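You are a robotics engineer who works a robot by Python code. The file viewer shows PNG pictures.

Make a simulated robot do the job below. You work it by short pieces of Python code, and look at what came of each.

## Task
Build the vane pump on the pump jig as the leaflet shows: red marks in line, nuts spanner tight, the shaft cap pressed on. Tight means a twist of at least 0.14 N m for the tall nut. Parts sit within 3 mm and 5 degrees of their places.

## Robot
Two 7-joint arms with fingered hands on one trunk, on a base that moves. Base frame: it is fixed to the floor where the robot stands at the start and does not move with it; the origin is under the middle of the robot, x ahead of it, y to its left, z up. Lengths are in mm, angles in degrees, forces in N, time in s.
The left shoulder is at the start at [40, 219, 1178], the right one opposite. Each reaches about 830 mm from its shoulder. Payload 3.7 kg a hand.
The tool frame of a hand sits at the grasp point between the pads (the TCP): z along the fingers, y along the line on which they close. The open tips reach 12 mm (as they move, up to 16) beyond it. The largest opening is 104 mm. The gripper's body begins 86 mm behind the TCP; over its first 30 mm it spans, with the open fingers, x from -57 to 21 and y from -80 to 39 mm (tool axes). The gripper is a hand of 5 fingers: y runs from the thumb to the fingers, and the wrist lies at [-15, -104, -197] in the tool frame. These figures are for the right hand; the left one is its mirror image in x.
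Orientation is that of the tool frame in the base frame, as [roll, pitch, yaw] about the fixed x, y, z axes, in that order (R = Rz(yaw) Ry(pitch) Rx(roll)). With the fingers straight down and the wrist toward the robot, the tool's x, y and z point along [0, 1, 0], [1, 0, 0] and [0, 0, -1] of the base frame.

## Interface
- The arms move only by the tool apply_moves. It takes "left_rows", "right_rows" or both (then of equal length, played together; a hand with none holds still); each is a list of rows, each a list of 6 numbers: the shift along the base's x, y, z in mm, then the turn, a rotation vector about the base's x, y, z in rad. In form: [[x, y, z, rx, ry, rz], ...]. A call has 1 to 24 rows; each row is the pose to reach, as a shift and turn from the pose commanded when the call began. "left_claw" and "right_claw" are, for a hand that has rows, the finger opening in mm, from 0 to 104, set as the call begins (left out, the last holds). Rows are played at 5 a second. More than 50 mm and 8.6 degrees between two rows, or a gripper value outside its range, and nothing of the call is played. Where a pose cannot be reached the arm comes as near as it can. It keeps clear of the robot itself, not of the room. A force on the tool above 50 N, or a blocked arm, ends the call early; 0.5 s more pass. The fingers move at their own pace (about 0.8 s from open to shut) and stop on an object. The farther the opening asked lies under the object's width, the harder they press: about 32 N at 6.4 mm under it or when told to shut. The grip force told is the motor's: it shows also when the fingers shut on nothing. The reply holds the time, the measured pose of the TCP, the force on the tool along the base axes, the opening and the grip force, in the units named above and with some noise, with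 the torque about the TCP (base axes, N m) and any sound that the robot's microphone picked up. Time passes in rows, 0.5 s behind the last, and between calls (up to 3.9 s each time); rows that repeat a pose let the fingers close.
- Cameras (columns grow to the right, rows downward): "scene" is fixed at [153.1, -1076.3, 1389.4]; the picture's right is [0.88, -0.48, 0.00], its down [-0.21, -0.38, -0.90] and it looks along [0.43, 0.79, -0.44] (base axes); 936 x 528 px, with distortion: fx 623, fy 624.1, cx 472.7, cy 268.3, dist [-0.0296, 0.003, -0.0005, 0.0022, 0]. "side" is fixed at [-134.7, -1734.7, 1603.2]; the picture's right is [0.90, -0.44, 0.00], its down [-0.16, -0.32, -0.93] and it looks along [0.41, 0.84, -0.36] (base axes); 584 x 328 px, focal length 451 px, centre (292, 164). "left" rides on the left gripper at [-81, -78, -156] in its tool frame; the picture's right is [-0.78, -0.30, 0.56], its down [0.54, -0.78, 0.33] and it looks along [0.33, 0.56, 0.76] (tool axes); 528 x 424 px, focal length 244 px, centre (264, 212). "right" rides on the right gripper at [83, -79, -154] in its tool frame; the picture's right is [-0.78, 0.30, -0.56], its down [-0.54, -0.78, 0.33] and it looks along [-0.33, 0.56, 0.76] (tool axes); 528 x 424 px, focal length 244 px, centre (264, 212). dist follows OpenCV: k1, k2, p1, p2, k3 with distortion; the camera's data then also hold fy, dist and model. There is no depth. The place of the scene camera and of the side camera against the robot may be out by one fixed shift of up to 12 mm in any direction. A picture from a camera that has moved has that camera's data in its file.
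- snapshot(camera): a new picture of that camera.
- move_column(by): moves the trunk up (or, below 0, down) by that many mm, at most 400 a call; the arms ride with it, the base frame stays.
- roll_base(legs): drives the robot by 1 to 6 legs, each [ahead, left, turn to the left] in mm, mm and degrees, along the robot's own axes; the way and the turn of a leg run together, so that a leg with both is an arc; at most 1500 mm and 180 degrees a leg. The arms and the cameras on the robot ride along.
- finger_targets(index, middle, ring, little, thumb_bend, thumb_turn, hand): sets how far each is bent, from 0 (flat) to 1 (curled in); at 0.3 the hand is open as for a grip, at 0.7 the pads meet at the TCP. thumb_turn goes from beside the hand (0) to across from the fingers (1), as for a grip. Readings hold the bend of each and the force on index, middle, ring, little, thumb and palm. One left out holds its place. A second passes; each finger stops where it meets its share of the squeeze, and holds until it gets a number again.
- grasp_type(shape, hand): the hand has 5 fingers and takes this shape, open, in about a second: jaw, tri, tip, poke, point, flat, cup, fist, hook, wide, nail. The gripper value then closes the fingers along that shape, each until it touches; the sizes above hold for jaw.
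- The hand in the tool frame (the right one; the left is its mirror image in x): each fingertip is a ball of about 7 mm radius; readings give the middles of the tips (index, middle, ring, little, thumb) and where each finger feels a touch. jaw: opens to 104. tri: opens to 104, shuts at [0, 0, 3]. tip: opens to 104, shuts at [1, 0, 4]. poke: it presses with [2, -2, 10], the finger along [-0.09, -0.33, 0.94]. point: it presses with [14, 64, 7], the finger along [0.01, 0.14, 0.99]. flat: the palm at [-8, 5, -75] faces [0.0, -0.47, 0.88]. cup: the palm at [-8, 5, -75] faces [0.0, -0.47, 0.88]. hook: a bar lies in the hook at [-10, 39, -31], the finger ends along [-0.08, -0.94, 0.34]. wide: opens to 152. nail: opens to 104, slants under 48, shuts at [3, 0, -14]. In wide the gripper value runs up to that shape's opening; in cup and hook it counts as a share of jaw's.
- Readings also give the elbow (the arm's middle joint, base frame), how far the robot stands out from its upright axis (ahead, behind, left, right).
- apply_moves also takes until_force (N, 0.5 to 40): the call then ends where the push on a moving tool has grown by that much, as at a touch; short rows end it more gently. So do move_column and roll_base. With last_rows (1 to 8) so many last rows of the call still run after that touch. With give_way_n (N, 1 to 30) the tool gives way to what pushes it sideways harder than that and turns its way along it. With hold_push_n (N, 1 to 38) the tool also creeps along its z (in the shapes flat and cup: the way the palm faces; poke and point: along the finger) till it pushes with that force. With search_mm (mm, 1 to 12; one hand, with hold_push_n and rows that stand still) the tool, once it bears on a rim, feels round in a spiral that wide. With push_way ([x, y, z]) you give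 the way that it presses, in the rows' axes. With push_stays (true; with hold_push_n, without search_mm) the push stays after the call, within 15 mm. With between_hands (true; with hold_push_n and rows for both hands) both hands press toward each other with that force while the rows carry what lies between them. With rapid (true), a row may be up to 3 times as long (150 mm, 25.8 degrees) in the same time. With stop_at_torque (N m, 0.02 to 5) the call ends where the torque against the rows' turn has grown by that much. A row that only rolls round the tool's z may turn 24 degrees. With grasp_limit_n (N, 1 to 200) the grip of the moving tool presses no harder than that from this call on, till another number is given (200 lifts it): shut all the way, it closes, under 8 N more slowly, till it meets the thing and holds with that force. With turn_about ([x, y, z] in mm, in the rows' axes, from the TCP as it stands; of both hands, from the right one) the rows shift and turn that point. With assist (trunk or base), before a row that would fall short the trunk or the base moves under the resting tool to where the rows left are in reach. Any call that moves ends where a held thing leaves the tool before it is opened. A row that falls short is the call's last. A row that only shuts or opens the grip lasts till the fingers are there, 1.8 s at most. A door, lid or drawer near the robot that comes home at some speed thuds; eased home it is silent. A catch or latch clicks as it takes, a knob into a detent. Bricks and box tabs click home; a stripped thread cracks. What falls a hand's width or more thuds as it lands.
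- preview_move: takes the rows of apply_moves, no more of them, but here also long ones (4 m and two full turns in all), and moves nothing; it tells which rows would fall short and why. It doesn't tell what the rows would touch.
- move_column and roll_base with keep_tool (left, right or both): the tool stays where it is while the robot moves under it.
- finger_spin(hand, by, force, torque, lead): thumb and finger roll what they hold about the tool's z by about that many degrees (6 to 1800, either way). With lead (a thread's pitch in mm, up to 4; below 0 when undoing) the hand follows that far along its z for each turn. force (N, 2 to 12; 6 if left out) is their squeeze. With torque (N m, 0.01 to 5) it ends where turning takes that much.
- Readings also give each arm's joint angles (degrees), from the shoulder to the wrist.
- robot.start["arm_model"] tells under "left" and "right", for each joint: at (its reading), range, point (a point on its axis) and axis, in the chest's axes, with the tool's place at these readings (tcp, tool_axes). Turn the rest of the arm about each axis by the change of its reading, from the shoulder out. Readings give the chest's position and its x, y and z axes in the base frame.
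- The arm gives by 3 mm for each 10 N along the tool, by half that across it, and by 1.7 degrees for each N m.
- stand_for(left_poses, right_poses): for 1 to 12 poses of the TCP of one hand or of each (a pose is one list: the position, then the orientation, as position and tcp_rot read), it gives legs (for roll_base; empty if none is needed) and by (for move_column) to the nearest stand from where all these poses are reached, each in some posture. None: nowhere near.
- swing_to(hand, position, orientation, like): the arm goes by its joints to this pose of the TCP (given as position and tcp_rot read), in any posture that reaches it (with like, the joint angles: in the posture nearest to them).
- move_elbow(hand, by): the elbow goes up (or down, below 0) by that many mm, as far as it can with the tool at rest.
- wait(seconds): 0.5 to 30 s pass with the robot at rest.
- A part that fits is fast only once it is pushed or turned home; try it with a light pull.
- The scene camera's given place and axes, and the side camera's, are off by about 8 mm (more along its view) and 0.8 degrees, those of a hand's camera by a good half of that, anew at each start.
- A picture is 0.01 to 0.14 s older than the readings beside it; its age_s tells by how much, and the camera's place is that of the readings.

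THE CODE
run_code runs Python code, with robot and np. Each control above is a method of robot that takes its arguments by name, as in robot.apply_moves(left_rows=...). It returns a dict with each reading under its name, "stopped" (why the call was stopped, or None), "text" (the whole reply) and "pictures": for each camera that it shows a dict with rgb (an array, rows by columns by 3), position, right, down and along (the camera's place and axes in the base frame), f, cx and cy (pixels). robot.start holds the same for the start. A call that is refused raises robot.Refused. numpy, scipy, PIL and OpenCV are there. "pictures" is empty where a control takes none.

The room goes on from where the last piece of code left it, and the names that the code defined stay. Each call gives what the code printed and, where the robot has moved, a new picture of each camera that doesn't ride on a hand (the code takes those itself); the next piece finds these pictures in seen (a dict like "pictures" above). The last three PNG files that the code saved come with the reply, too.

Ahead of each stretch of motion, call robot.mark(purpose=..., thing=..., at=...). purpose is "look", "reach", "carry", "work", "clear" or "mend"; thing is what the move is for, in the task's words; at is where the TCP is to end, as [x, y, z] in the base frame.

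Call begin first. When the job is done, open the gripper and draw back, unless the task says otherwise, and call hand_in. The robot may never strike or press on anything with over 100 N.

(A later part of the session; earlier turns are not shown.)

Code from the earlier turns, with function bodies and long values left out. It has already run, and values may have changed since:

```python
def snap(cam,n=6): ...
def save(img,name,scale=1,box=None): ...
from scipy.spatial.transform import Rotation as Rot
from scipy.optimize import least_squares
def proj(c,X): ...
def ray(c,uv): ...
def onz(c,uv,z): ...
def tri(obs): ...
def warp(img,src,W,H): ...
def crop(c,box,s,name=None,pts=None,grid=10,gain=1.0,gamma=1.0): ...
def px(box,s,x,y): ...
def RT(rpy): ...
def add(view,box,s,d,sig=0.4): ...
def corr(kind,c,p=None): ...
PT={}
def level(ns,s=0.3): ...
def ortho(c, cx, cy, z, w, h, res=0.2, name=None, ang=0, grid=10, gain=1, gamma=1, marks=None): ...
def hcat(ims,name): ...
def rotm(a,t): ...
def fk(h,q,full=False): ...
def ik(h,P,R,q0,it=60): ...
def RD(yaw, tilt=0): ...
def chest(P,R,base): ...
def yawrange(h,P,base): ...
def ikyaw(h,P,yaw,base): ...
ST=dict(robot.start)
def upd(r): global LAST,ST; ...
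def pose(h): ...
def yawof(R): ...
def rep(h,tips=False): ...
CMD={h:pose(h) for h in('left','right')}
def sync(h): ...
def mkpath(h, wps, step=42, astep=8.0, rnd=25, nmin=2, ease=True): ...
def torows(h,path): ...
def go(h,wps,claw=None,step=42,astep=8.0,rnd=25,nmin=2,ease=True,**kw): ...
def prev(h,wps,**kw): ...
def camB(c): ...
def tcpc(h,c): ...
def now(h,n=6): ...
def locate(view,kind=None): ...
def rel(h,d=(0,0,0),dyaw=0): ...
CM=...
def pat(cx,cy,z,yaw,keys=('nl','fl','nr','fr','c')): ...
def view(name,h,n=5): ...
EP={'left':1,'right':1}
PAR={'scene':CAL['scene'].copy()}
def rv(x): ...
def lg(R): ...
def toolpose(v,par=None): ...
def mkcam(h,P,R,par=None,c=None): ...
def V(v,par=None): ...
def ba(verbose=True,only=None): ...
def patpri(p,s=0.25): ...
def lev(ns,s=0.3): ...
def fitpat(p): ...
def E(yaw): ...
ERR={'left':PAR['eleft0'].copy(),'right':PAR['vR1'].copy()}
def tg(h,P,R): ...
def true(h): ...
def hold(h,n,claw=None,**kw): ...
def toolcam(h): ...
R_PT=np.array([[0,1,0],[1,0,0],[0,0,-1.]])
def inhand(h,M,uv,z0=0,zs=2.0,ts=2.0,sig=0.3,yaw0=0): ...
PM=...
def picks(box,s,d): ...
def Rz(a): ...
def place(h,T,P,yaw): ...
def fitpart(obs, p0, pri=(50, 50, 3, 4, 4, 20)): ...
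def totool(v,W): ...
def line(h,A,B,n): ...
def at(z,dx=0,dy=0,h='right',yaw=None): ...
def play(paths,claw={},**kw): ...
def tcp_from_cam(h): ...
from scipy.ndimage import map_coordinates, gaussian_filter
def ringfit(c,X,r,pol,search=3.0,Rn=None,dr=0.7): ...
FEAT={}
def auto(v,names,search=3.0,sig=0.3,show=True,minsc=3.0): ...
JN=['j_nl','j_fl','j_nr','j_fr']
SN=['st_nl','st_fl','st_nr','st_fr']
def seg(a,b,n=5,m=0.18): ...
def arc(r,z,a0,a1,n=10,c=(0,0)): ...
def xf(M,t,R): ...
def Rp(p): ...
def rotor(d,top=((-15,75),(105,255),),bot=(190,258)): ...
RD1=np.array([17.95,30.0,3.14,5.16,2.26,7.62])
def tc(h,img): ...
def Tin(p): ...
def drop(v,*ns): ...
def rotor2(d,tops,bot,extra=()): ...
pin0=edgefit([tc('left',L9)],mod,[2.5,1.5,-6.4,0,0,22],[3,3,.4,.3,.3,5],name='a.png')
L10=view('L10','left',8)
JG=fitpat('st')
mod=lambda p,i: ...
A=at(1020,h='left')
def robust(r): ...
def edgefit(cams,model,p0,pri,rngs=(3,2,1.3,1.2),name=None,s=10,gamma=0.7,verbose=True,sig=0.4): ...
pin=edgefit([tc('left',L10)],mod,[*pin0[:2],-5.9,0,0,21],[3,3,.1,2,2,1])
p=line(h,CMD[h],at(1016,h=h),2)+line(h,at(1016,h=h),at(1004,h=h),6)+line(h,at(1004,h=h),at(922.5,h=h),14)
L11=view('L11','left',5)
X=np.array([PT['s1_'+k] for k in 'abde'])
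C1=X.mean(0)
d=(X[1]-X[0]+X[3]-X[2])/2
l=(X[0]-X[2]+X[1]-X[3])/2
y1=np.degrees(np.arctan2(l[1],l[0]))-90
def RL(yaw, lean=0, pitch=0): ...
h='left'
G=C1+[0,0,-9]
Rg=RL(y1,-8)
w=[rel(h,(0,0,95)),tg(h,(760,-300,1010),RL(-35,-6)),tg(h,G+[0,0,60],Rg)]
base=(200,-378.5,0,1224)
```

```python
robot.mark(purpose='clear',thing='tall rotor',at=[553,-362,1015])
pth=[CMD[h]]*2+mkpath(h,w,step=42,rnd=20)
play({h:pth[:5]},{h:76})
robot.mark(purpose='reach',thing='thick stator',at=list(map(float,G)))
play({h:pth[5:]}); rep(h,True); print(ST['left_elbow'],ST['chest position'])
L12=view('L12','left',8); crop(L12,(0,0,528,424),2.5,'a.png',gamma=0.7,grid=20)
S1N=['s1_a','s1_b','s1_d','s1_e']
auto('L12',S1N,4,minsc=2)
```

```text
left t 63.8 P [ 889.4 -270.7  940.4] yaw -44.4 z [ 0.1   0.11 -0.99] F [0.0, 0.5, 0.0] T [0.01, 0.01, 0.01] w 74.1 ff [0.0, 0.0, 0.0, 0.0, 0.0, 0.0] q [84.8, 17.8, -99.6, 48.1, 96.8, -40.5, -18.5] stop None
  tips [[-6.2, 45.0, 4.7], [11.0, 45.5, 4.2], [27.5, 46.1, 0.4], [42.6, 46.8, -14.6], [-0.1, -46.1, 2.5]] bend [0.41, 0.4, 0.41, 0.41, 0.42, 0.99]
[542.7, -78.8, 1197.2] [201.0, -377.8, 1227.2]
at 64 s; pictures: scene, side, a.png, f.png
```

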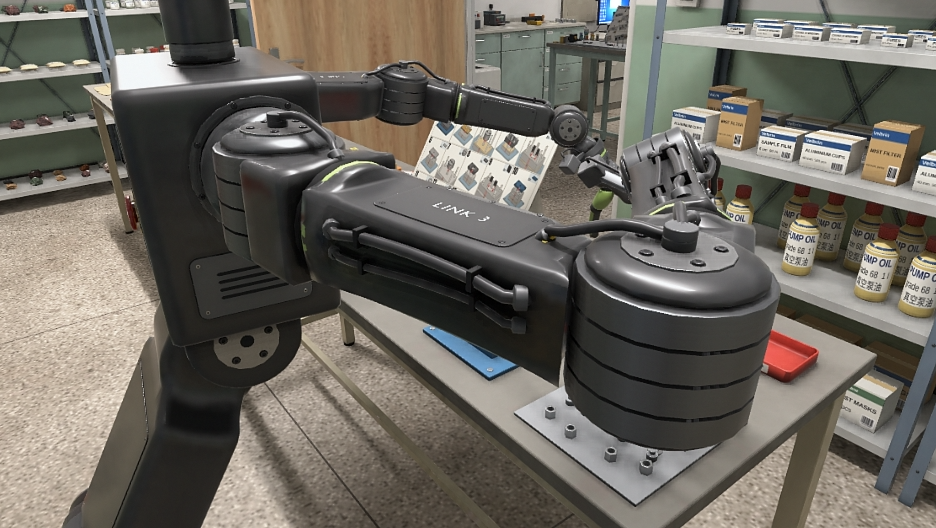

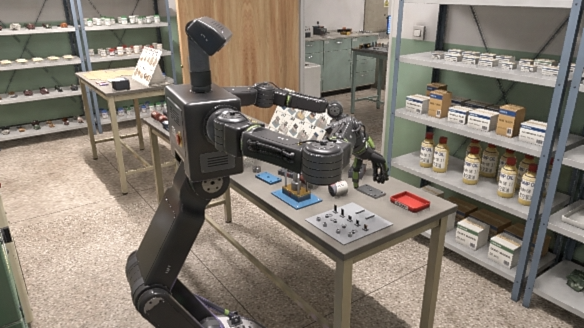

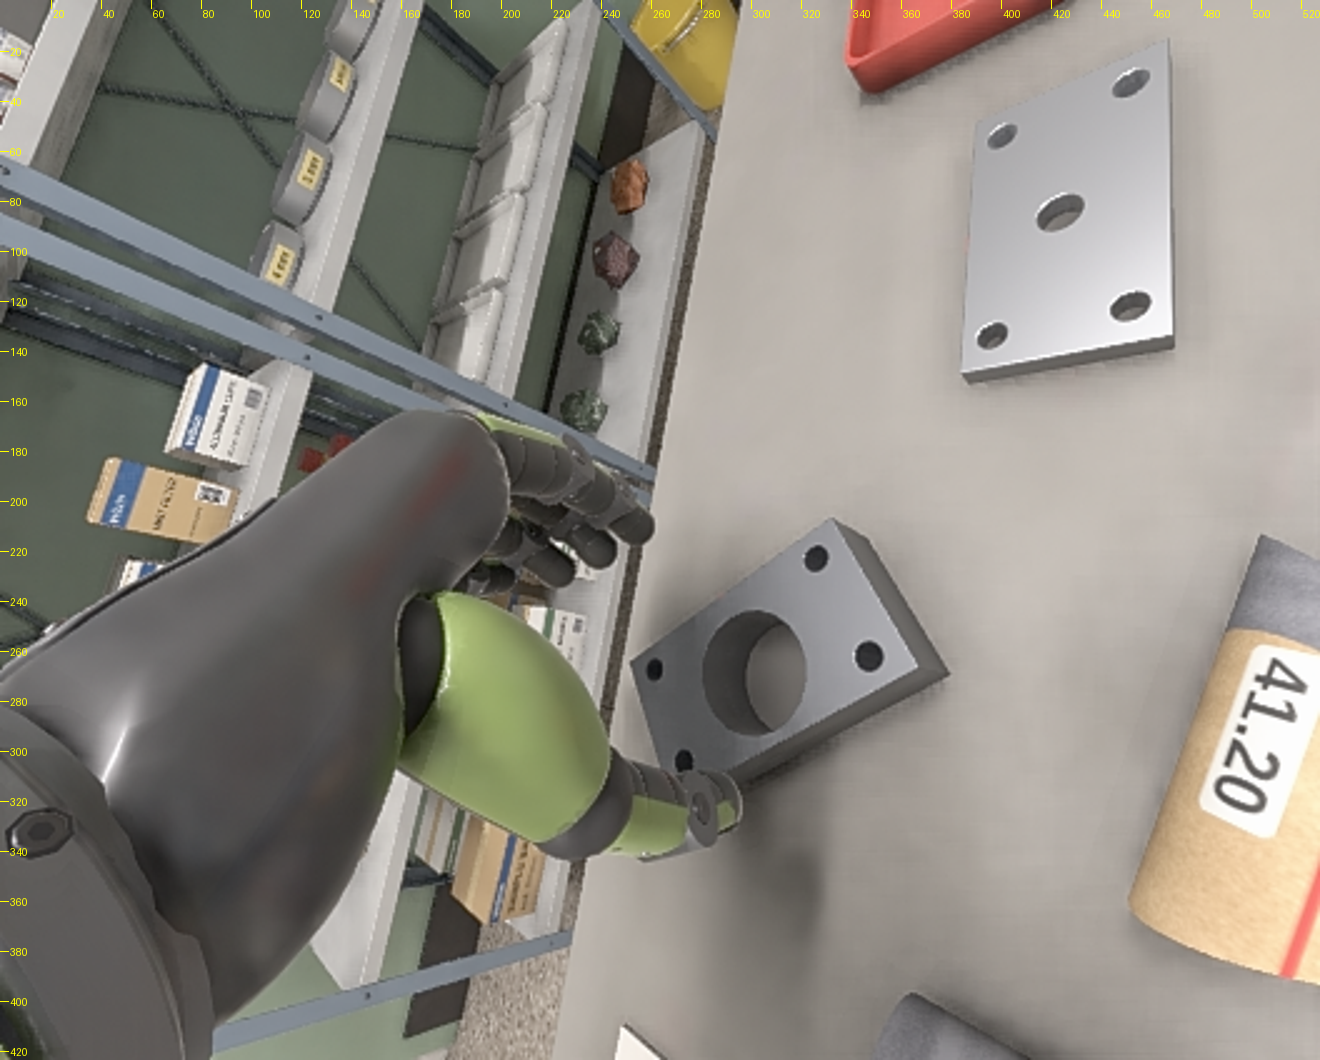

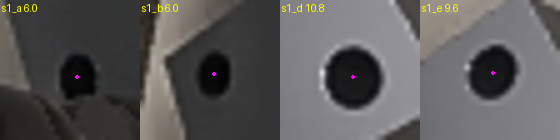

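```python
MN=['mid_nl','mid_fl','mid_nr','mid_fr']
for k in MN: FEAT[k]=(4.6,0)
FEAT['mid_c']=(6.4,0)
auto('L12',S1N+MN+['mid_c'],3,minsc=2); drop('L12','s1_a')
ba(only=['L12'])
X=np.array([PT['s1_'+k] for k in 'abde']); C1=X.mean(0); l=(X[0]-X[2]+X[1]-X[3])/2; y1=np.degrees(np.arctan2(l[1],l[0]))-90; print(C1,y1)
C2=fitpat('s2'); CMid=fitpat('mid'); print(C2,CMid)
a=ortho(V('L12'),*C1,125,80,0.16,None,ang=y1,grid=5,gamma=0.7); b=ortho(V('L1'),*C2[:3],125,80,0.16,None,ang=C2[3],grid=5,gamma=0.7); hcat([a,b],'a.png')
ortho(V('L12'),*CMid[:3],125,80,0.12,'b.png',ang=CMid[3],grid=5)
```

```text
cost 206.9
  scene [-1.06  7.96  1.36  0.3  -0.28  0.42]
  mleft [-1.47  2.39  4.15 -0.32 -0.14 -0.14]
  mright [-7.54  2.5  -2.84  0.18 -0.05  0.22]
  eleft0 [-0.45  1.05  0.95 -0.15  0.03 -0.1 ]
  eright1 [-1.51  0.1   1.48 -0.08 -0.07 -0.09]
  eright0 [-1.02 -0.39  0.8  -0.   -0.03 -0.02]
  eleft1 [-1.68 -0.74  0.49 -0.17  0.32  0.23]
  eleft50 [-0.52  1.3  -0.34 -0.03  0.15 -0.11]
  vL12 [-0.65 -0.38 -0.17  0.2   0.12  0.29]
  eleft2 [-0.65 -0.38 -0.17  0.2   0.12  0.29]
   S0 rms 0.23 {'r1': [-1.0, 0.0]}
   R0 rms 0.28 {'mat_nl': [-0.9, 0.4]}
   R2 rms 0.31 {'T2': [-1.0, 0.1]}
   L12 rms 0.04 {}
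[ 888.95 -271.58  890.09] -44.444026579320585
[ 635.72 -156.91  879.23   27.78] [ 831.84 -448.48  870.41   10.6 ]
at 64 s; pictures: f.png, a.png, b.png
```

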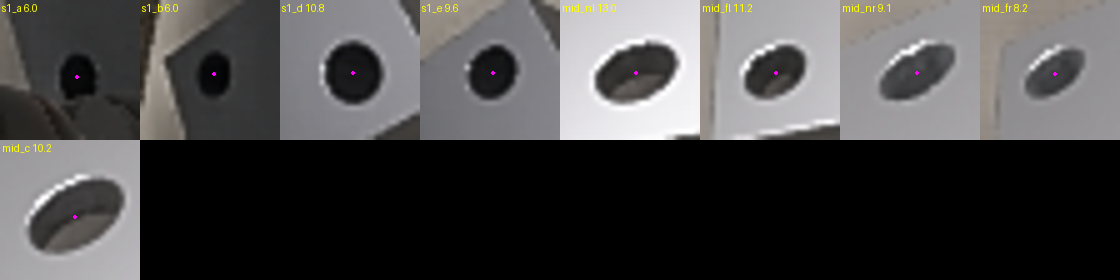

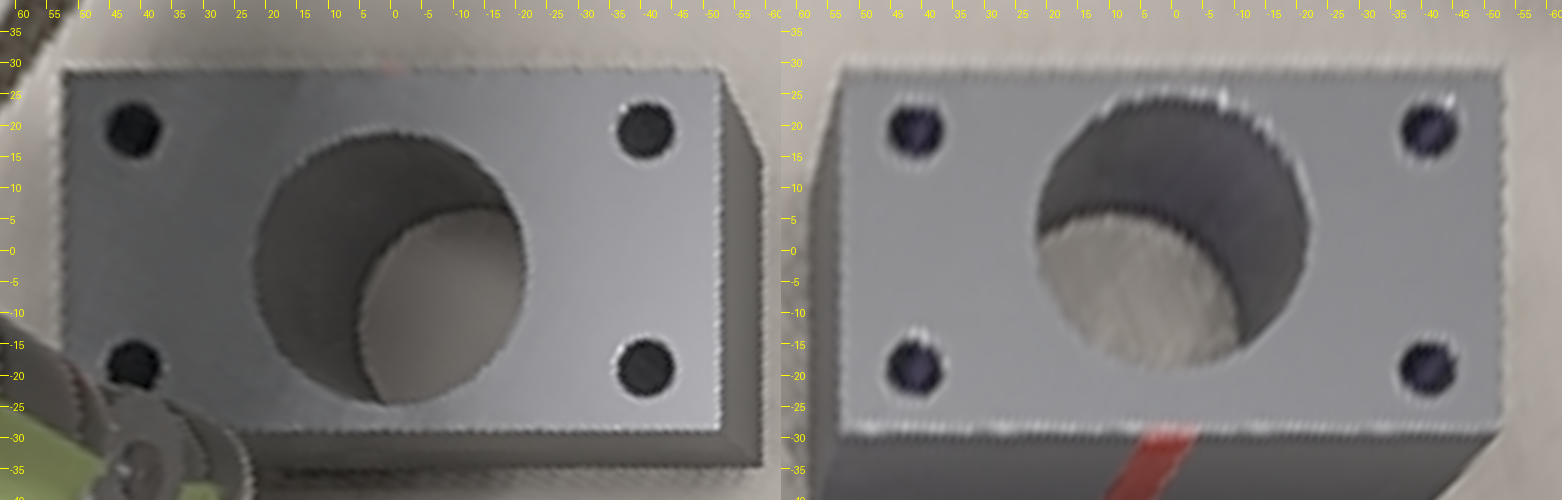

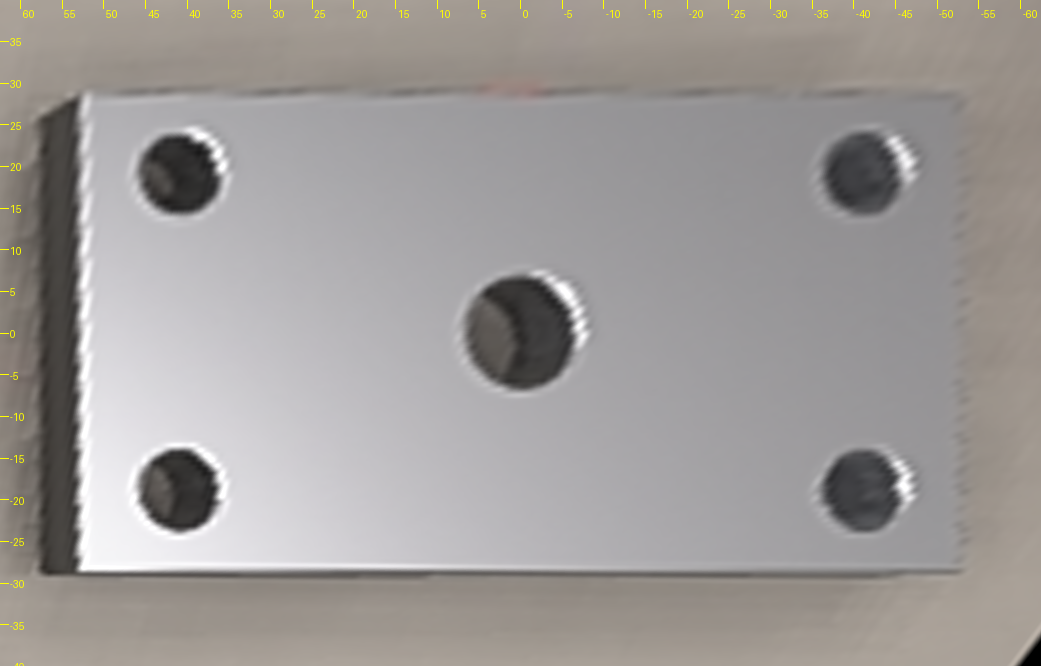

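```python
ERR[h]=PAR['vL12'].copy(); e1,e2=E(y1); G=C1+[0,0,-9]-1.0*e2; Rg=RL(y1,-8)
go(h,[tg(h,G+[0,0,25],Rg),tg(h,G,Rg)],step=22,rnd=10); rep(h)
L13=view('L13','left',5)
hold(h,1,claw=49,grasp_limit_n=200); rep(h,True)
L14=view('L14','left',5)
hcat([crop(L13,(190,170,370,340),5,gamma=.7),crop(L14,(190,170,370,340),5,gamma=.7)],'a.png')
```

```text
left t 65.7 P [ 886.7 -272.7  881.5] yaw -44.4 z [ 0.1   0.1  -0.99] F [0.4, -0.3, 0.0] T [-0.01, 0.01, 0.04] w 74.1 ff [0.0, 0.0, 0.0, 0.1, 0.0, 0.0] q [78.5, 15.0, -99.4, 42.0, 98.3, -35.8, -23.5] stop None
left t 67.0 P [ 886.4 -272.3  881.6] yaw -44.4 z [ 0.1   0.1  -0.99] F [-0.3, 1.1, 1.6] T [0.08, 0.05, -0.07] w 47.1 ff [11.2, 6.4, 3.0, 0.0, 21.1, 0.0] q [78.5, 14.9, -99.3, 41.9, 98.4, -36.1, -23.7] stop None
  tips [[-6.2, 33.8, 3.7], [10.7, 34.2, 3.9], [28.7, 35.0, -0.6], [43.5, 28.7, -11.8], [-0.2, -32.6, 2.7]] bend [0.49, 0.49, 0.49, 0.55, 0.55, 1.0]
at 67 s; pictures: scene, side, a.png
```

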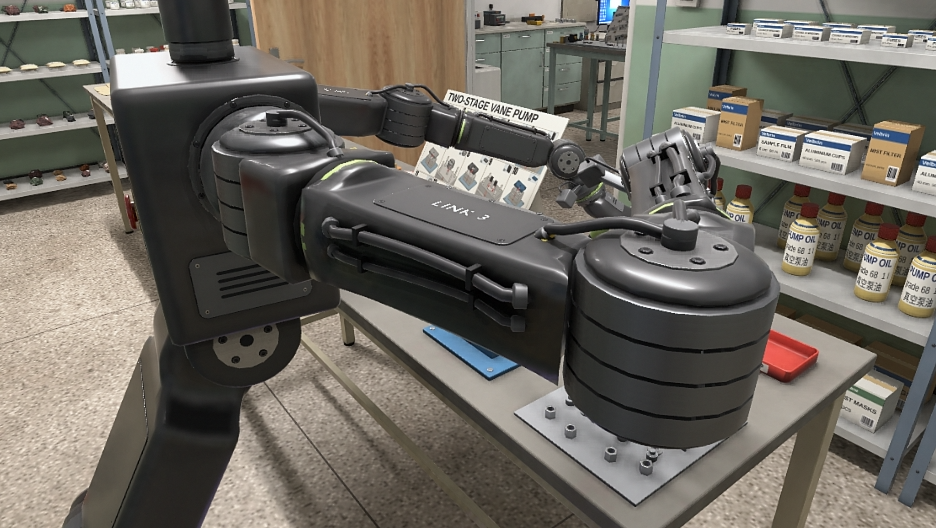

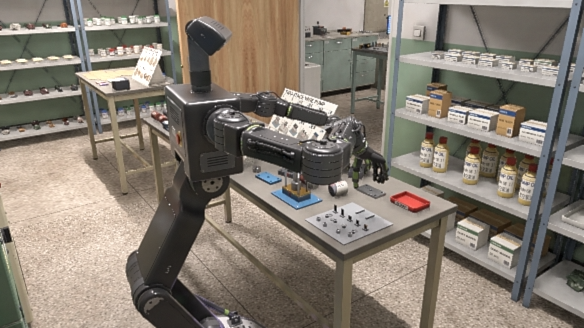

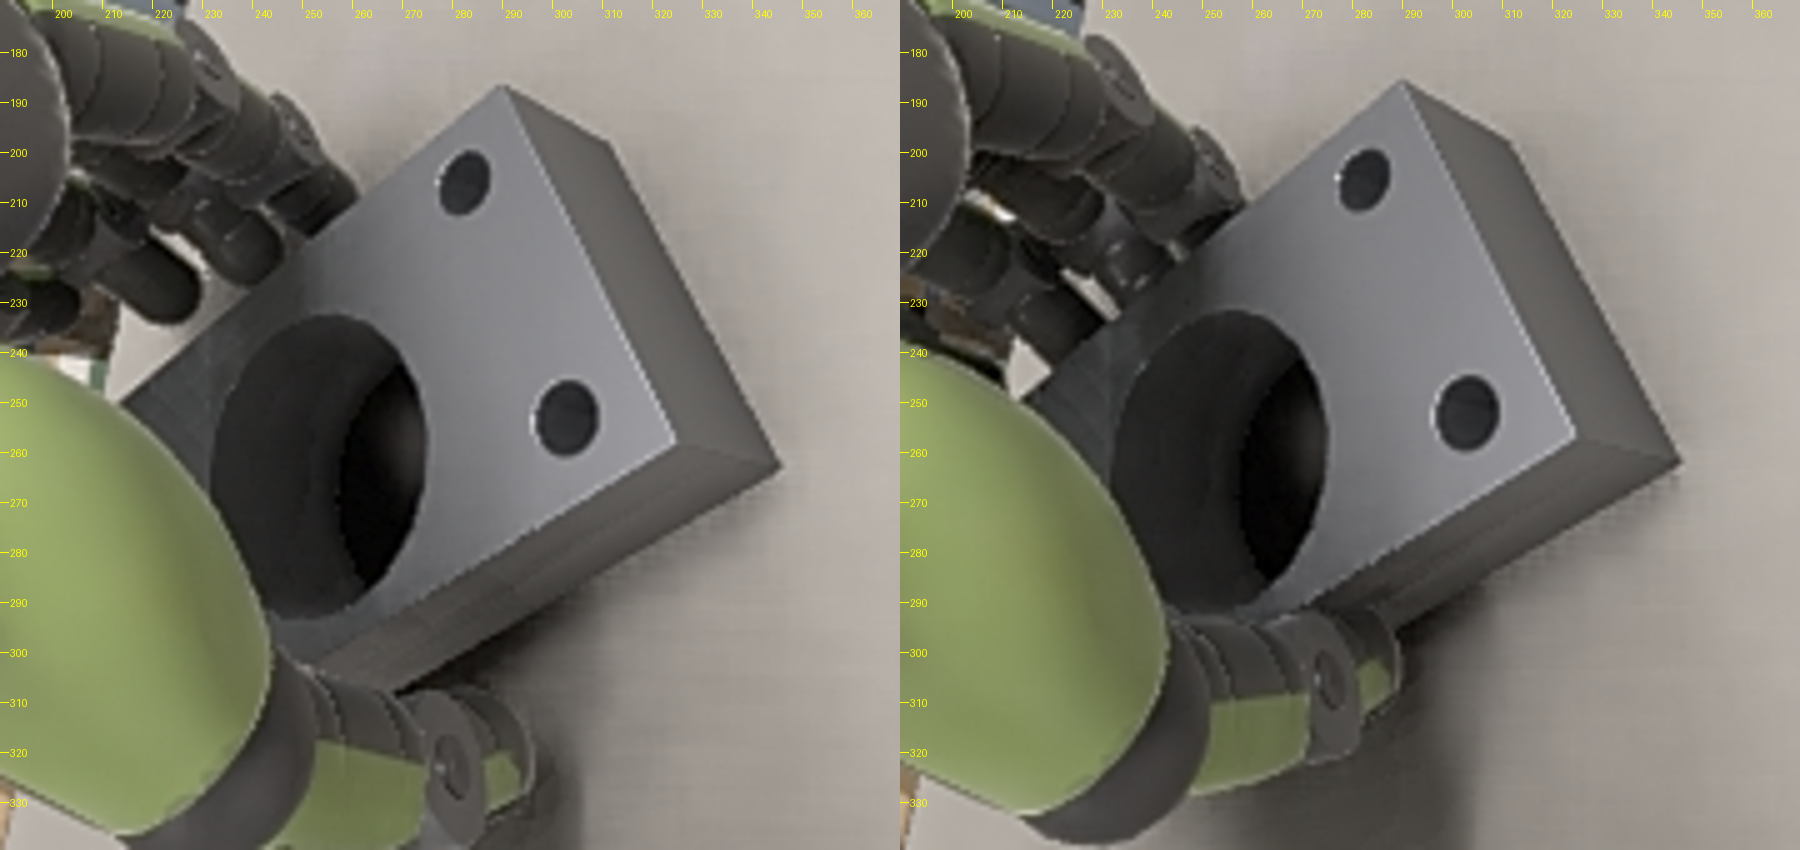

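```python
def plate(Hh,bore=None,side=-1,vis=('nr','fr'),hr=4.6,near=(-50,-5),far=(-50,-15),bottom=True):
    # side=-1: right end visible (left hand), +1: left end visible (right hand)
    s=-side; L=[seg((-29,-52.5*s,0),(29,-52.5*s,0),10,.08),seg((29,far[0]*s,0),(29,far[1]*s,0),8,.05),seg((-29,near[0]*s,0),(-29,near[1]*s,0),8,.05)]
    if bottom: L+=[seg((-29,-52.5*s,-Hh),(29,-52.5*s,-Hh),10,.08),seg((-29,near[0]*s,-Hh),(-29,(near[1]-10)*s,-Hh),8,.05)]
    for k in vis: L.append(arc(6.45 if k=='c' else hr,0,0,330,12,PM[k][:2]))
    if bore: L.append(arc(22,0,*bore[1:],16,(bore[0],0)))
    return np.vstack(L)
def T0of(h,v,C,yaw):
    t,R=totool(v,(np.array(C,float),Rz(yaw))); Rr=R_PT.T@R; e=Rot.from_matrix(Rr).as_euler('ZYX',degrees=True); return np.array([*t,e[2],e[1],e[0]])
PAR['vL14']=PAR['vL12'].copy()
p0=T0of(h,'L14',C1,y1); print(p0)
mod=lambda p,i:xf(plate(30,(-3,-170,40),far=(-50,10)),*Tin(p))
pin0=edgefit([tc('left',L14)],mod,p0,[2,2,.5,.5,.5,3],name='a.png')
robot.mark(purpose='carry',thing='thick stator',at=[555,-360,916])
go(h,[rel(h,(0,0,30)),rel(h,(-15,-8,85))],step=25,rnd=12); rep(h,True)
L15=view('L15','left',5)
pin=edgefit([tc('left',L15)],mod,pin0,[2,2,1,3,3,3],name='b.png')
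```

```text
[ 2.24  0.   -8.77 -8.    0.    0.  ]
edgefit [ 3.43  0.76 -8.06 -7.79  0.03  0.07] 
   sd [0.09 0.16 0.28 0.18 0.2  0.15] rms px 0.27
ENDED EARLY stopped in row 4 (left hand): the held thing left the tool; the commanded pose is now the measured one
left t 68.2 P [ 884.  -274.1  922.4] yaw -44.4 z [ 0.1   0.1  -0.99] F [-0.3, 0.2, 0.0] T [-0.02, -0.03, 0.01] w 47.1 ff [0.0, 0.0, 0.1, 0.0, 0.1, 0.0] q [84.4, 17.9, -102.2, 49.3, 97.9, -38.1, -17.4] stop stopped in row 4 (left hand): the held thing left the tool; the commanded pose is now the measured one
  tips [[-6.1, 32.4, 4.4], [11.0, 31.4, 3.6], [27.6, 31.8, 0.3], [43.0, 33.8, -12.7], [-0.3, -32.7, 3.6]] bend [0.51, 0.51, 0.51, 0.51, 0.53, 1.0]
edgefit [ 3.02  1.82 -7.65 -9.18 -4.54 -1.42] 
   sd [0.18 0.36 0.65 0.52 0.55 0.34] rms px 0.17
at 68 s; pictures: scene, side, a.png, b.png
```

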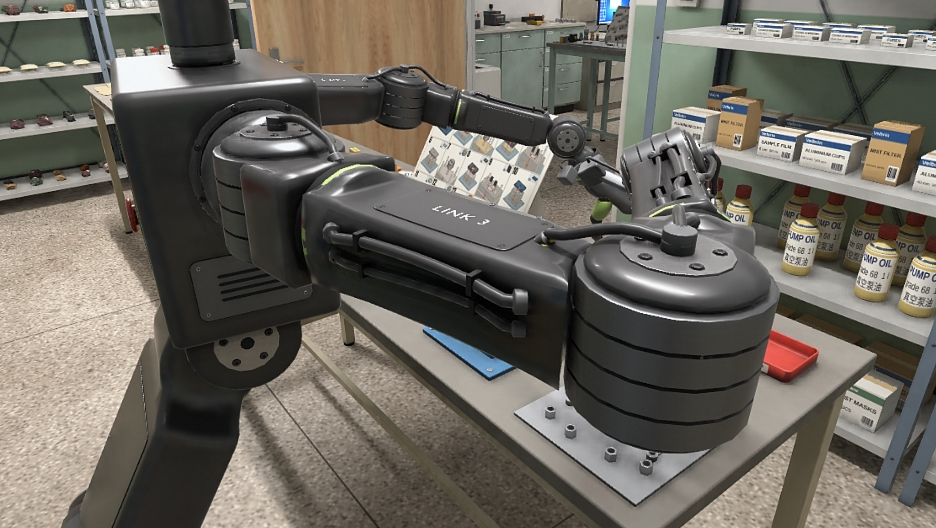

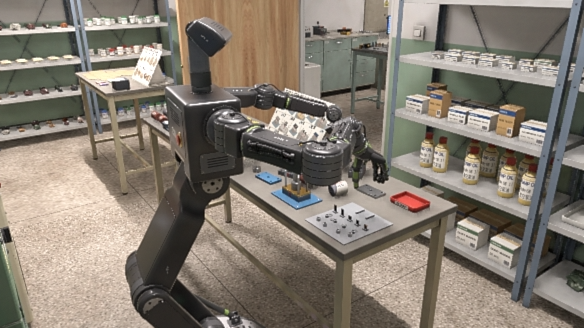

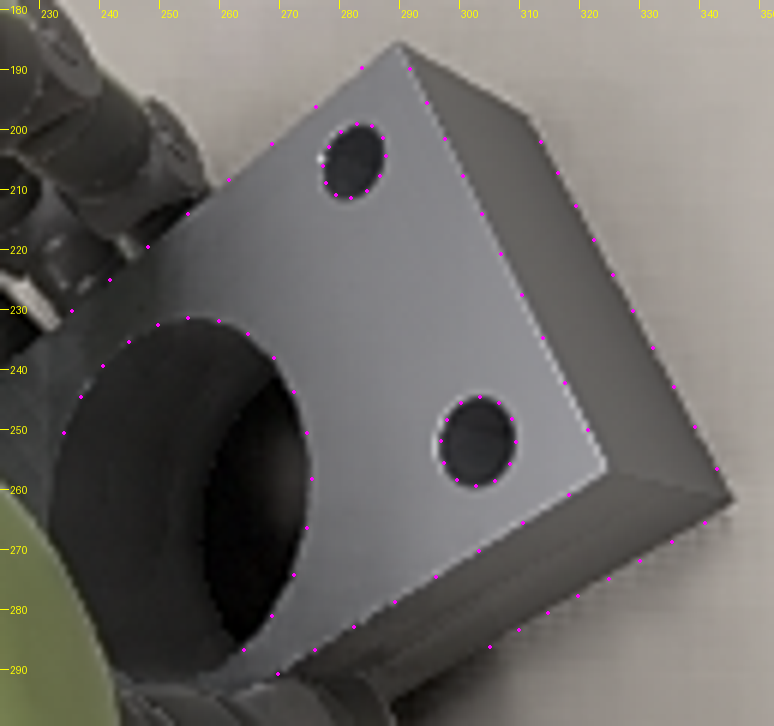

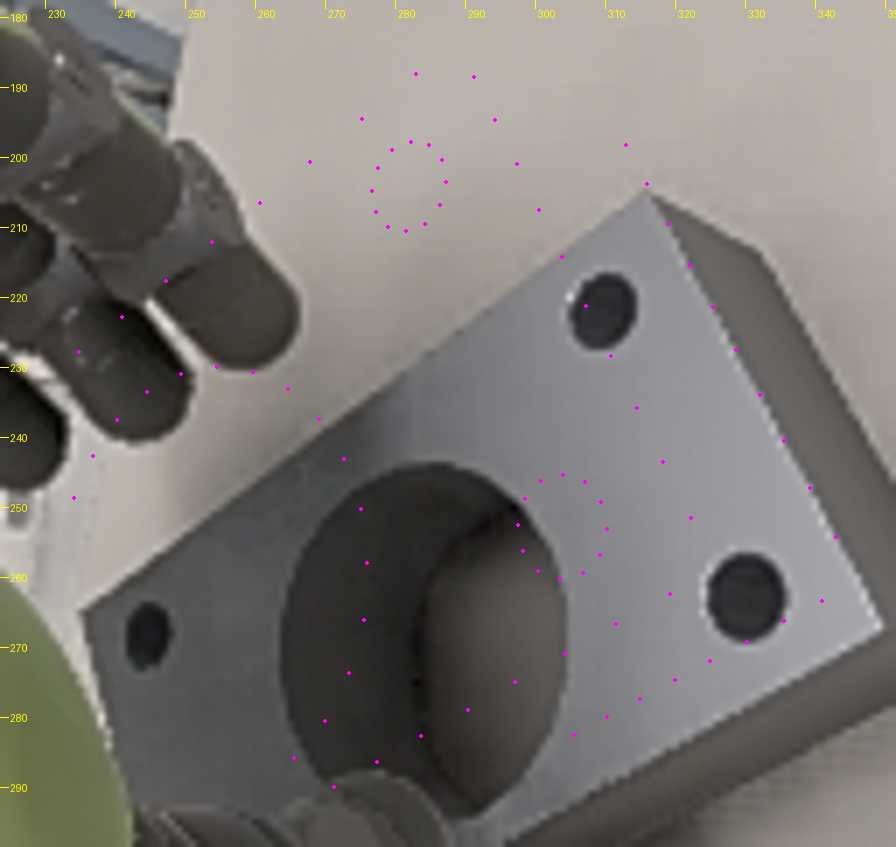

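```python
robot.mark(purpose='mend',thing='thick stator',at=[889,-272,873])
CMD[h]=pose(h); CM['L15']=(CMD[h][0].copy(),CMD[h][1].copy(),EP[h]); ERR[h]=np.zeros(6)
auto('L15',MN+['mid_c'],4,minsc=3); ba(only=['L15']); ERR[h]=PAR['vL15'].copy()
mod=lambda p,i:xf(plate(30,(-3,-170,100),far=(-50,50),vis=('nr','fr','fl')),p[:3],Rp(p))
p=edgefit([V('L15')],mod,[*C1,0,0,y1],[3,3,.1,.01,.01,3],name='a.png')
e1,e2=E(p[5]); G=p[:3]+[0,0,-17.3]+0.5*e2; Rg=RL(p[5],-3); print(G)
prev(h,[tg(h,G+[0,0,35],Rg),tg(h,G,Rg)])
```

```text
cost 209.3
  scene [-0.87  7.98  1.52  0.3  -0.29  0.43]
  mleft [-1.48  2.47  4.16 -0.33 -0.14 -0.15]
  mright [-7.57  2.52 -2.83  0.18 -0.06  0.21]
  eleft0 [-0.5   1.05  0.94 -0.15  0.03 -0.11]
  eright1 [-1.52  0.15  1.46 -0.08 -0.07 -0.09]
  eright0 [-0.99 -0.38  0.79 -0.01 -0.03 -0.02]
  eleft1 [-1.72 -0.71  0.47 -0.17  0.32  0.23]
  eleft50 [-0.58  1.3  -0.36 -0.03  0.15 -0.12]
  eleft2 [-0.75 -0.27 -0.19  0.19  0.12  0.28]
  vL15 [ 0.28 -1.04  0.44  0.03 -0.02  0.06]
  eleft3 [ 0.28 -1.04  0.44  0.03 -0.02  0.06]
   S0 rms 0.23 {'r1': [-1.0, 0.0]}
   R0 rms 0.28 {'mat_nl': [-0.9, 0.4]}
   R2 rms 0.31 {'T2': [-1.0, 0.1]}
   L15 rms 0.07 {}
edgefit [ 888.08 -271.25  890.09    0.     -0.    -44.16] 
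   sd [0.08 0.06 0.09 0.01 0.01 0.1 ] rms px 0.22
[ 888.43 -270.9   872.79]
3 rows: every row is in reach
left fingertips at the last pose, as now bent (base frame): [[906.0, -296.0, 868.0], [918.0, -283.0, 868.0], [930.0, -272.0, 873.0], [941.0, -263.0, 886.0], [865.0, -247.0, 869.0]]
at 68 s; pictures: scene, side, f.png, a.png
```

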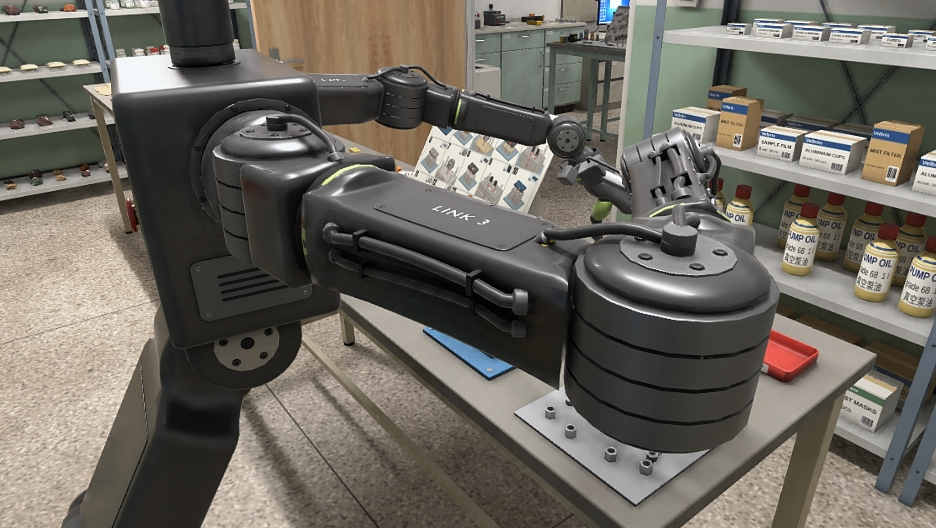

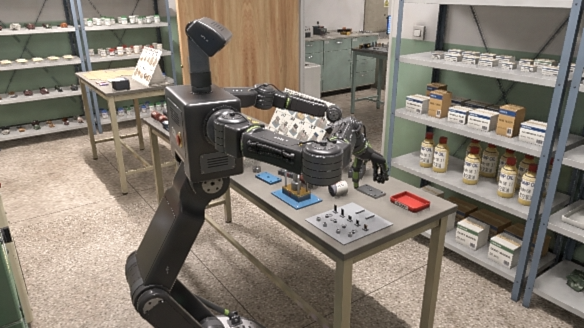

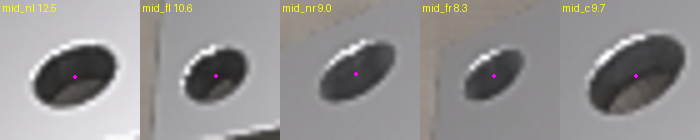

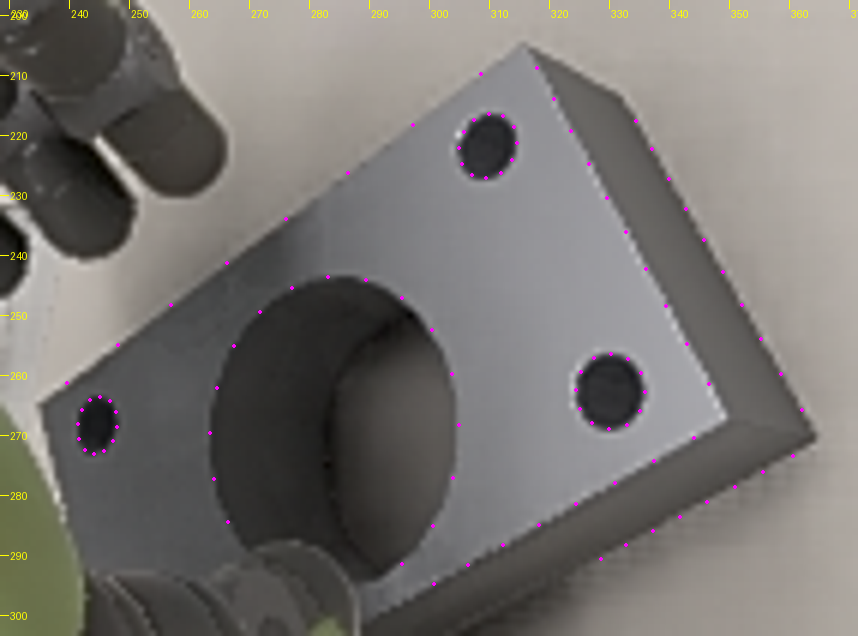

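```python
G=G+[0,0,0.8]
go(h,[tg(h,G+[0,0,38],Rg),tg(h,G,Rg)],claw=76,step=16,rnd=8); rep(h)
hold(h,1,claw=0,grasp_limit_n=200); rep(h,True); print(ST['left_finger_force'])
L16=view('L16','left',5)
mod=lambda p,i:xf(plate(30,(-3,-170,40),far=(-50,10)),*Tin(p))
PAR['vL16']=ERR[h].copy(); p0=T0of(h,'L16',p[:3],p[5]); print(p0)
pin0=edgefit([tc('left',L16)],mod,p0,[2,2,.5,.5,.5,3],name='a.png')
```

```text
left t 69.6 P [ 887.6 -269.9  872. ] yaw -44.5 z [ 0.04  0.04 -1.  ] F [0.6, 0.3, 0.4] T [0.03, 0.01, 0.0] w 75.9 ff [0.1, 0.0, 0.0, 0.0, 0.0, 0.1] q [76.0, 12.8, -93.7, 33.9, 105.3, -39.9, -33.7] stop None
left t 71.0 P [ 887.7 -269.9  872. ] yaw -44.5 z [ 0.04  0.04 -1.  ] F [0.2, -1.3, 0.4] T [-0.06, -0.02, -0.06] w 50.9 ff [14.5, 7.2, 3.4, 1.6, 24.5, 0.0] q [76.0, 12.8, -93.6, 33.9, 105.3, -40.0, -33.8] stop None
  tips [[-6.3, 34.0, 3.5], [11.3, 34.0, 3.5], [27.1, 34.1, 0.6], [42.8, 34.5, -12.0], [-0.6, -32.8, 2.5]] bend [0.5, 0.49, 0.5, 0.52, 0.51, 1.0]
31.7
[  0.36  -0.   -16.5   -3.     0.     0.  ]
edgefit [  0.46   0.67 -16.79  -3.46   0.16   0.62] 
   sd [0.08 0.15 0.26 0.18 0.17 0.14] rms px 0.24
at 71 s; pictures: scene, side, a.png
```

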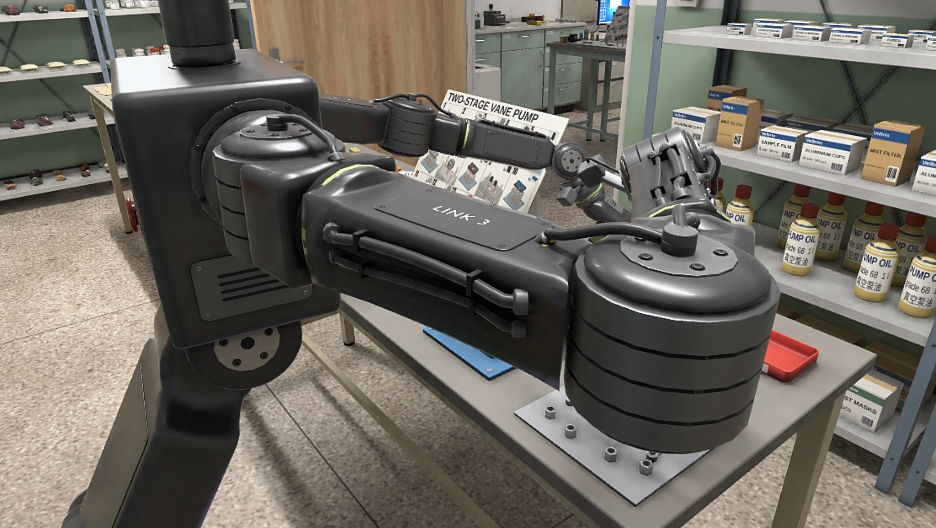

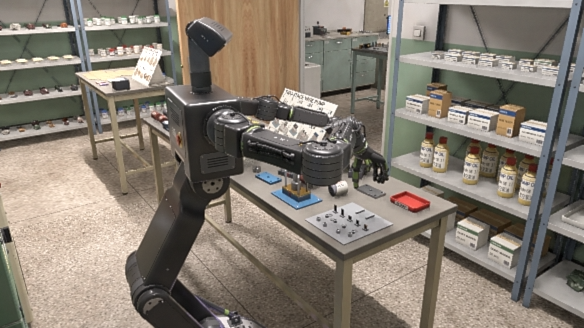

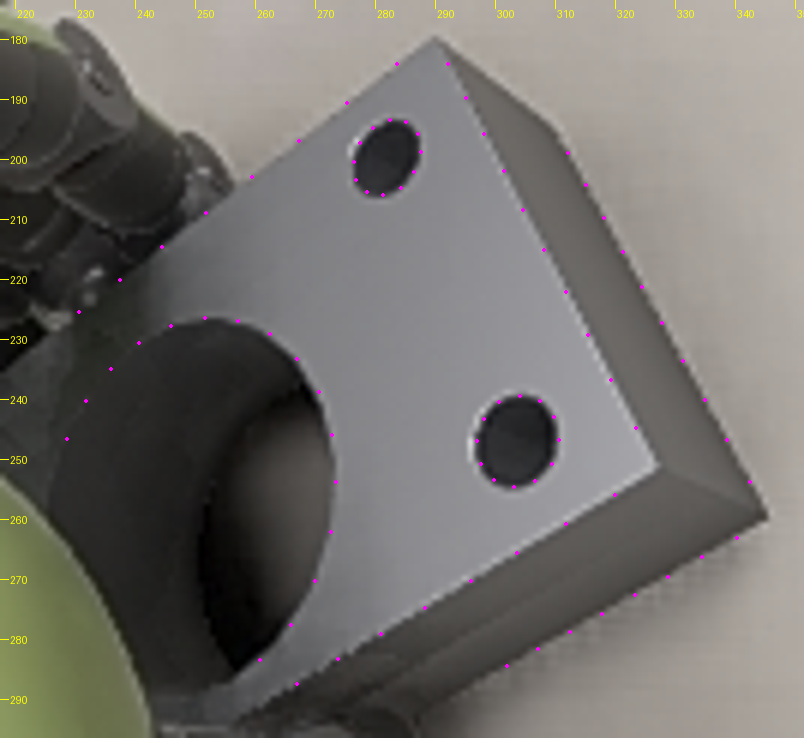

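```python
robot.mark(purpose='carry',thing='thick stator',at=[555,-360,908])
play({h:[rel(h,(0,0,z)) for z in(2,6,12,19,24)]}); rep(h,True)
L17=view('L17','left',5)
pin=edgefit([tc('left',L17)],mod,pin0,[2,2,2,3,3,3],name='b.png',rngs=(4,3,2,1.3,1.2))
```

```text
left t 72.5 P [ 888.3 -270.7  895. ] yaw -44.1 z [ 0.04  0.04 -1.  ] F [0.3, 0.4, -8.7] T [-0.01, 0.01, 0.01] w 44.2 ff [15.4, 9.7, 4.4, 1.1, 30.6, 0.0] q [78.8, 15.2, -94.7, 39.3, 102.8, -41.1, -28.1] stop None
  tips [[-4.9, 33.2, 4.1], [11.2, 33.0, 4.1], [26.5, 31.6, 0.7], [41.4, 32.0, -12.2], [-1.4, -32.9, 3.1]] bend [0.5, 0.5, 0.51, 0.53, 0.55, 0.99]
edgefit [ -0.56  -0.01 -16.21  -2.79  -0.38   2.99] 
   sd [0.09 0.16 0.31 0.2  0.19 0.14] rms px 0.23
at 73 s; pictures: scene, side, b.png
```

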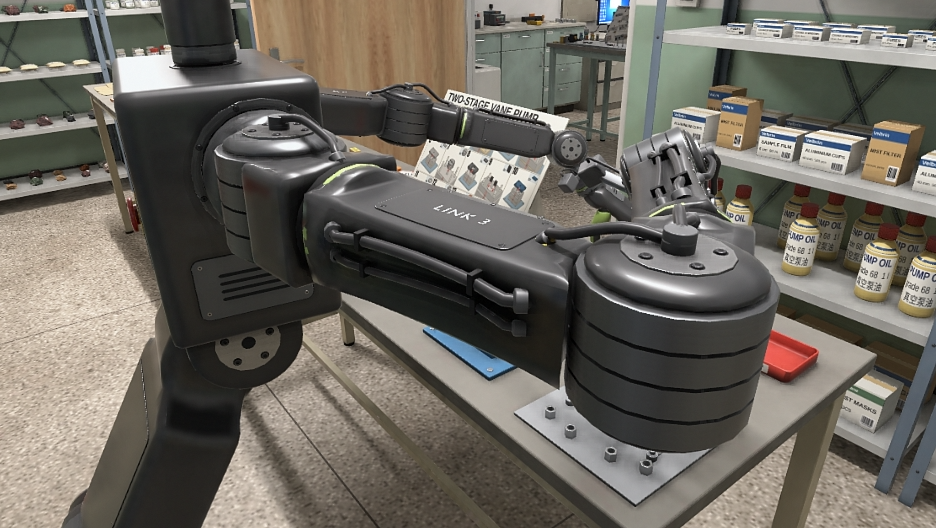

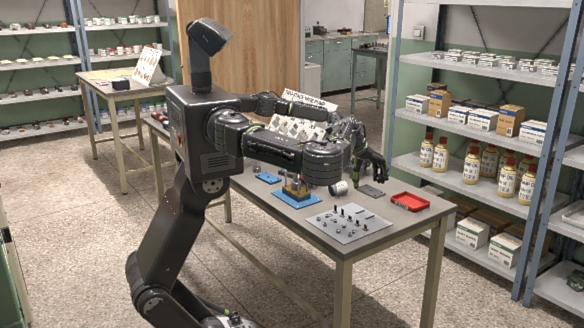

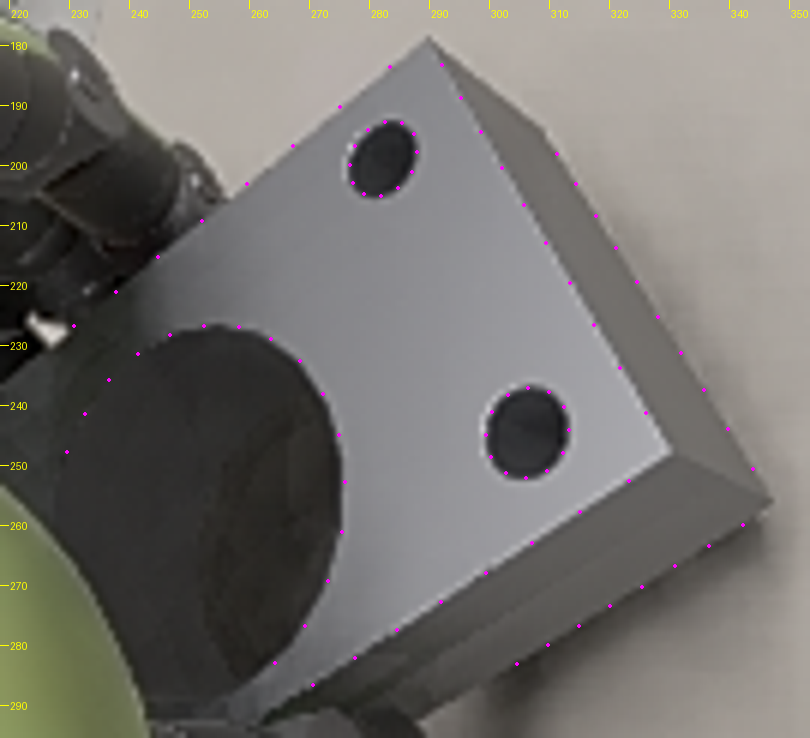

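```python
T=Tin(pin); YW=JG[3]-180
w=[rel(h,(-8,-3,70)),place(h,T,(790,-310,1020),-72),place(h,T,(640,-350,1038),-135),place(h,T,(565,-360,1036),YW+3),place(h,T,(JG[0],JG[1],1020),YW)]
prev(h,w,step=32,astep=7)
go(h,w,step=32,astep=7,rnd=16); rep(h,True); print(ST['left_elbow'])
L18=view('L18','left',8); crop(L18,(0,0,528,424),2.5,'a.png',gamma=0.8,grid=20)
auto('L18',JN+SN,4)
```

```text
23 rows: every row is in reach
left fingertips at the last pose, as now bent (base frame): [[521.0, -359.0, 998.0], [523.0, -375.0, 999.0], [525.0, -390.0, 1004.0], [527.0, -405.0, 1017.0], [587.0, -355.0, 1000.0]]
left t 77.6 P [ 553.8 -359.5 1003.1] yaw -173.7 z [ 0.01 -0.05 -1.  ] F [0.2, -0.7, -8.1] T [-0.02, 0.02, -0.03] w 42.7 ff [15.7, 9.0, 4.0, 2.0, 30.7, 0.0] q [83.4, 17.7, -86.3, 89.9, 120.2, -95.9, -100.4] stop None
  tips [[-6.8, 32.6, 4.2], [11.2, 33.0, 4.1], [27.0, 33.2, 0.8], [41.8, 32.6, -12.5], [-1.3, -34.0, 3.1]] bend [0.5, 0.5, 0.51, 0.53, 0.55, 1.0]
[546.2, -80.0, 1199.9]
at 78 s; pictures: scene, side, a.png, f.png
```

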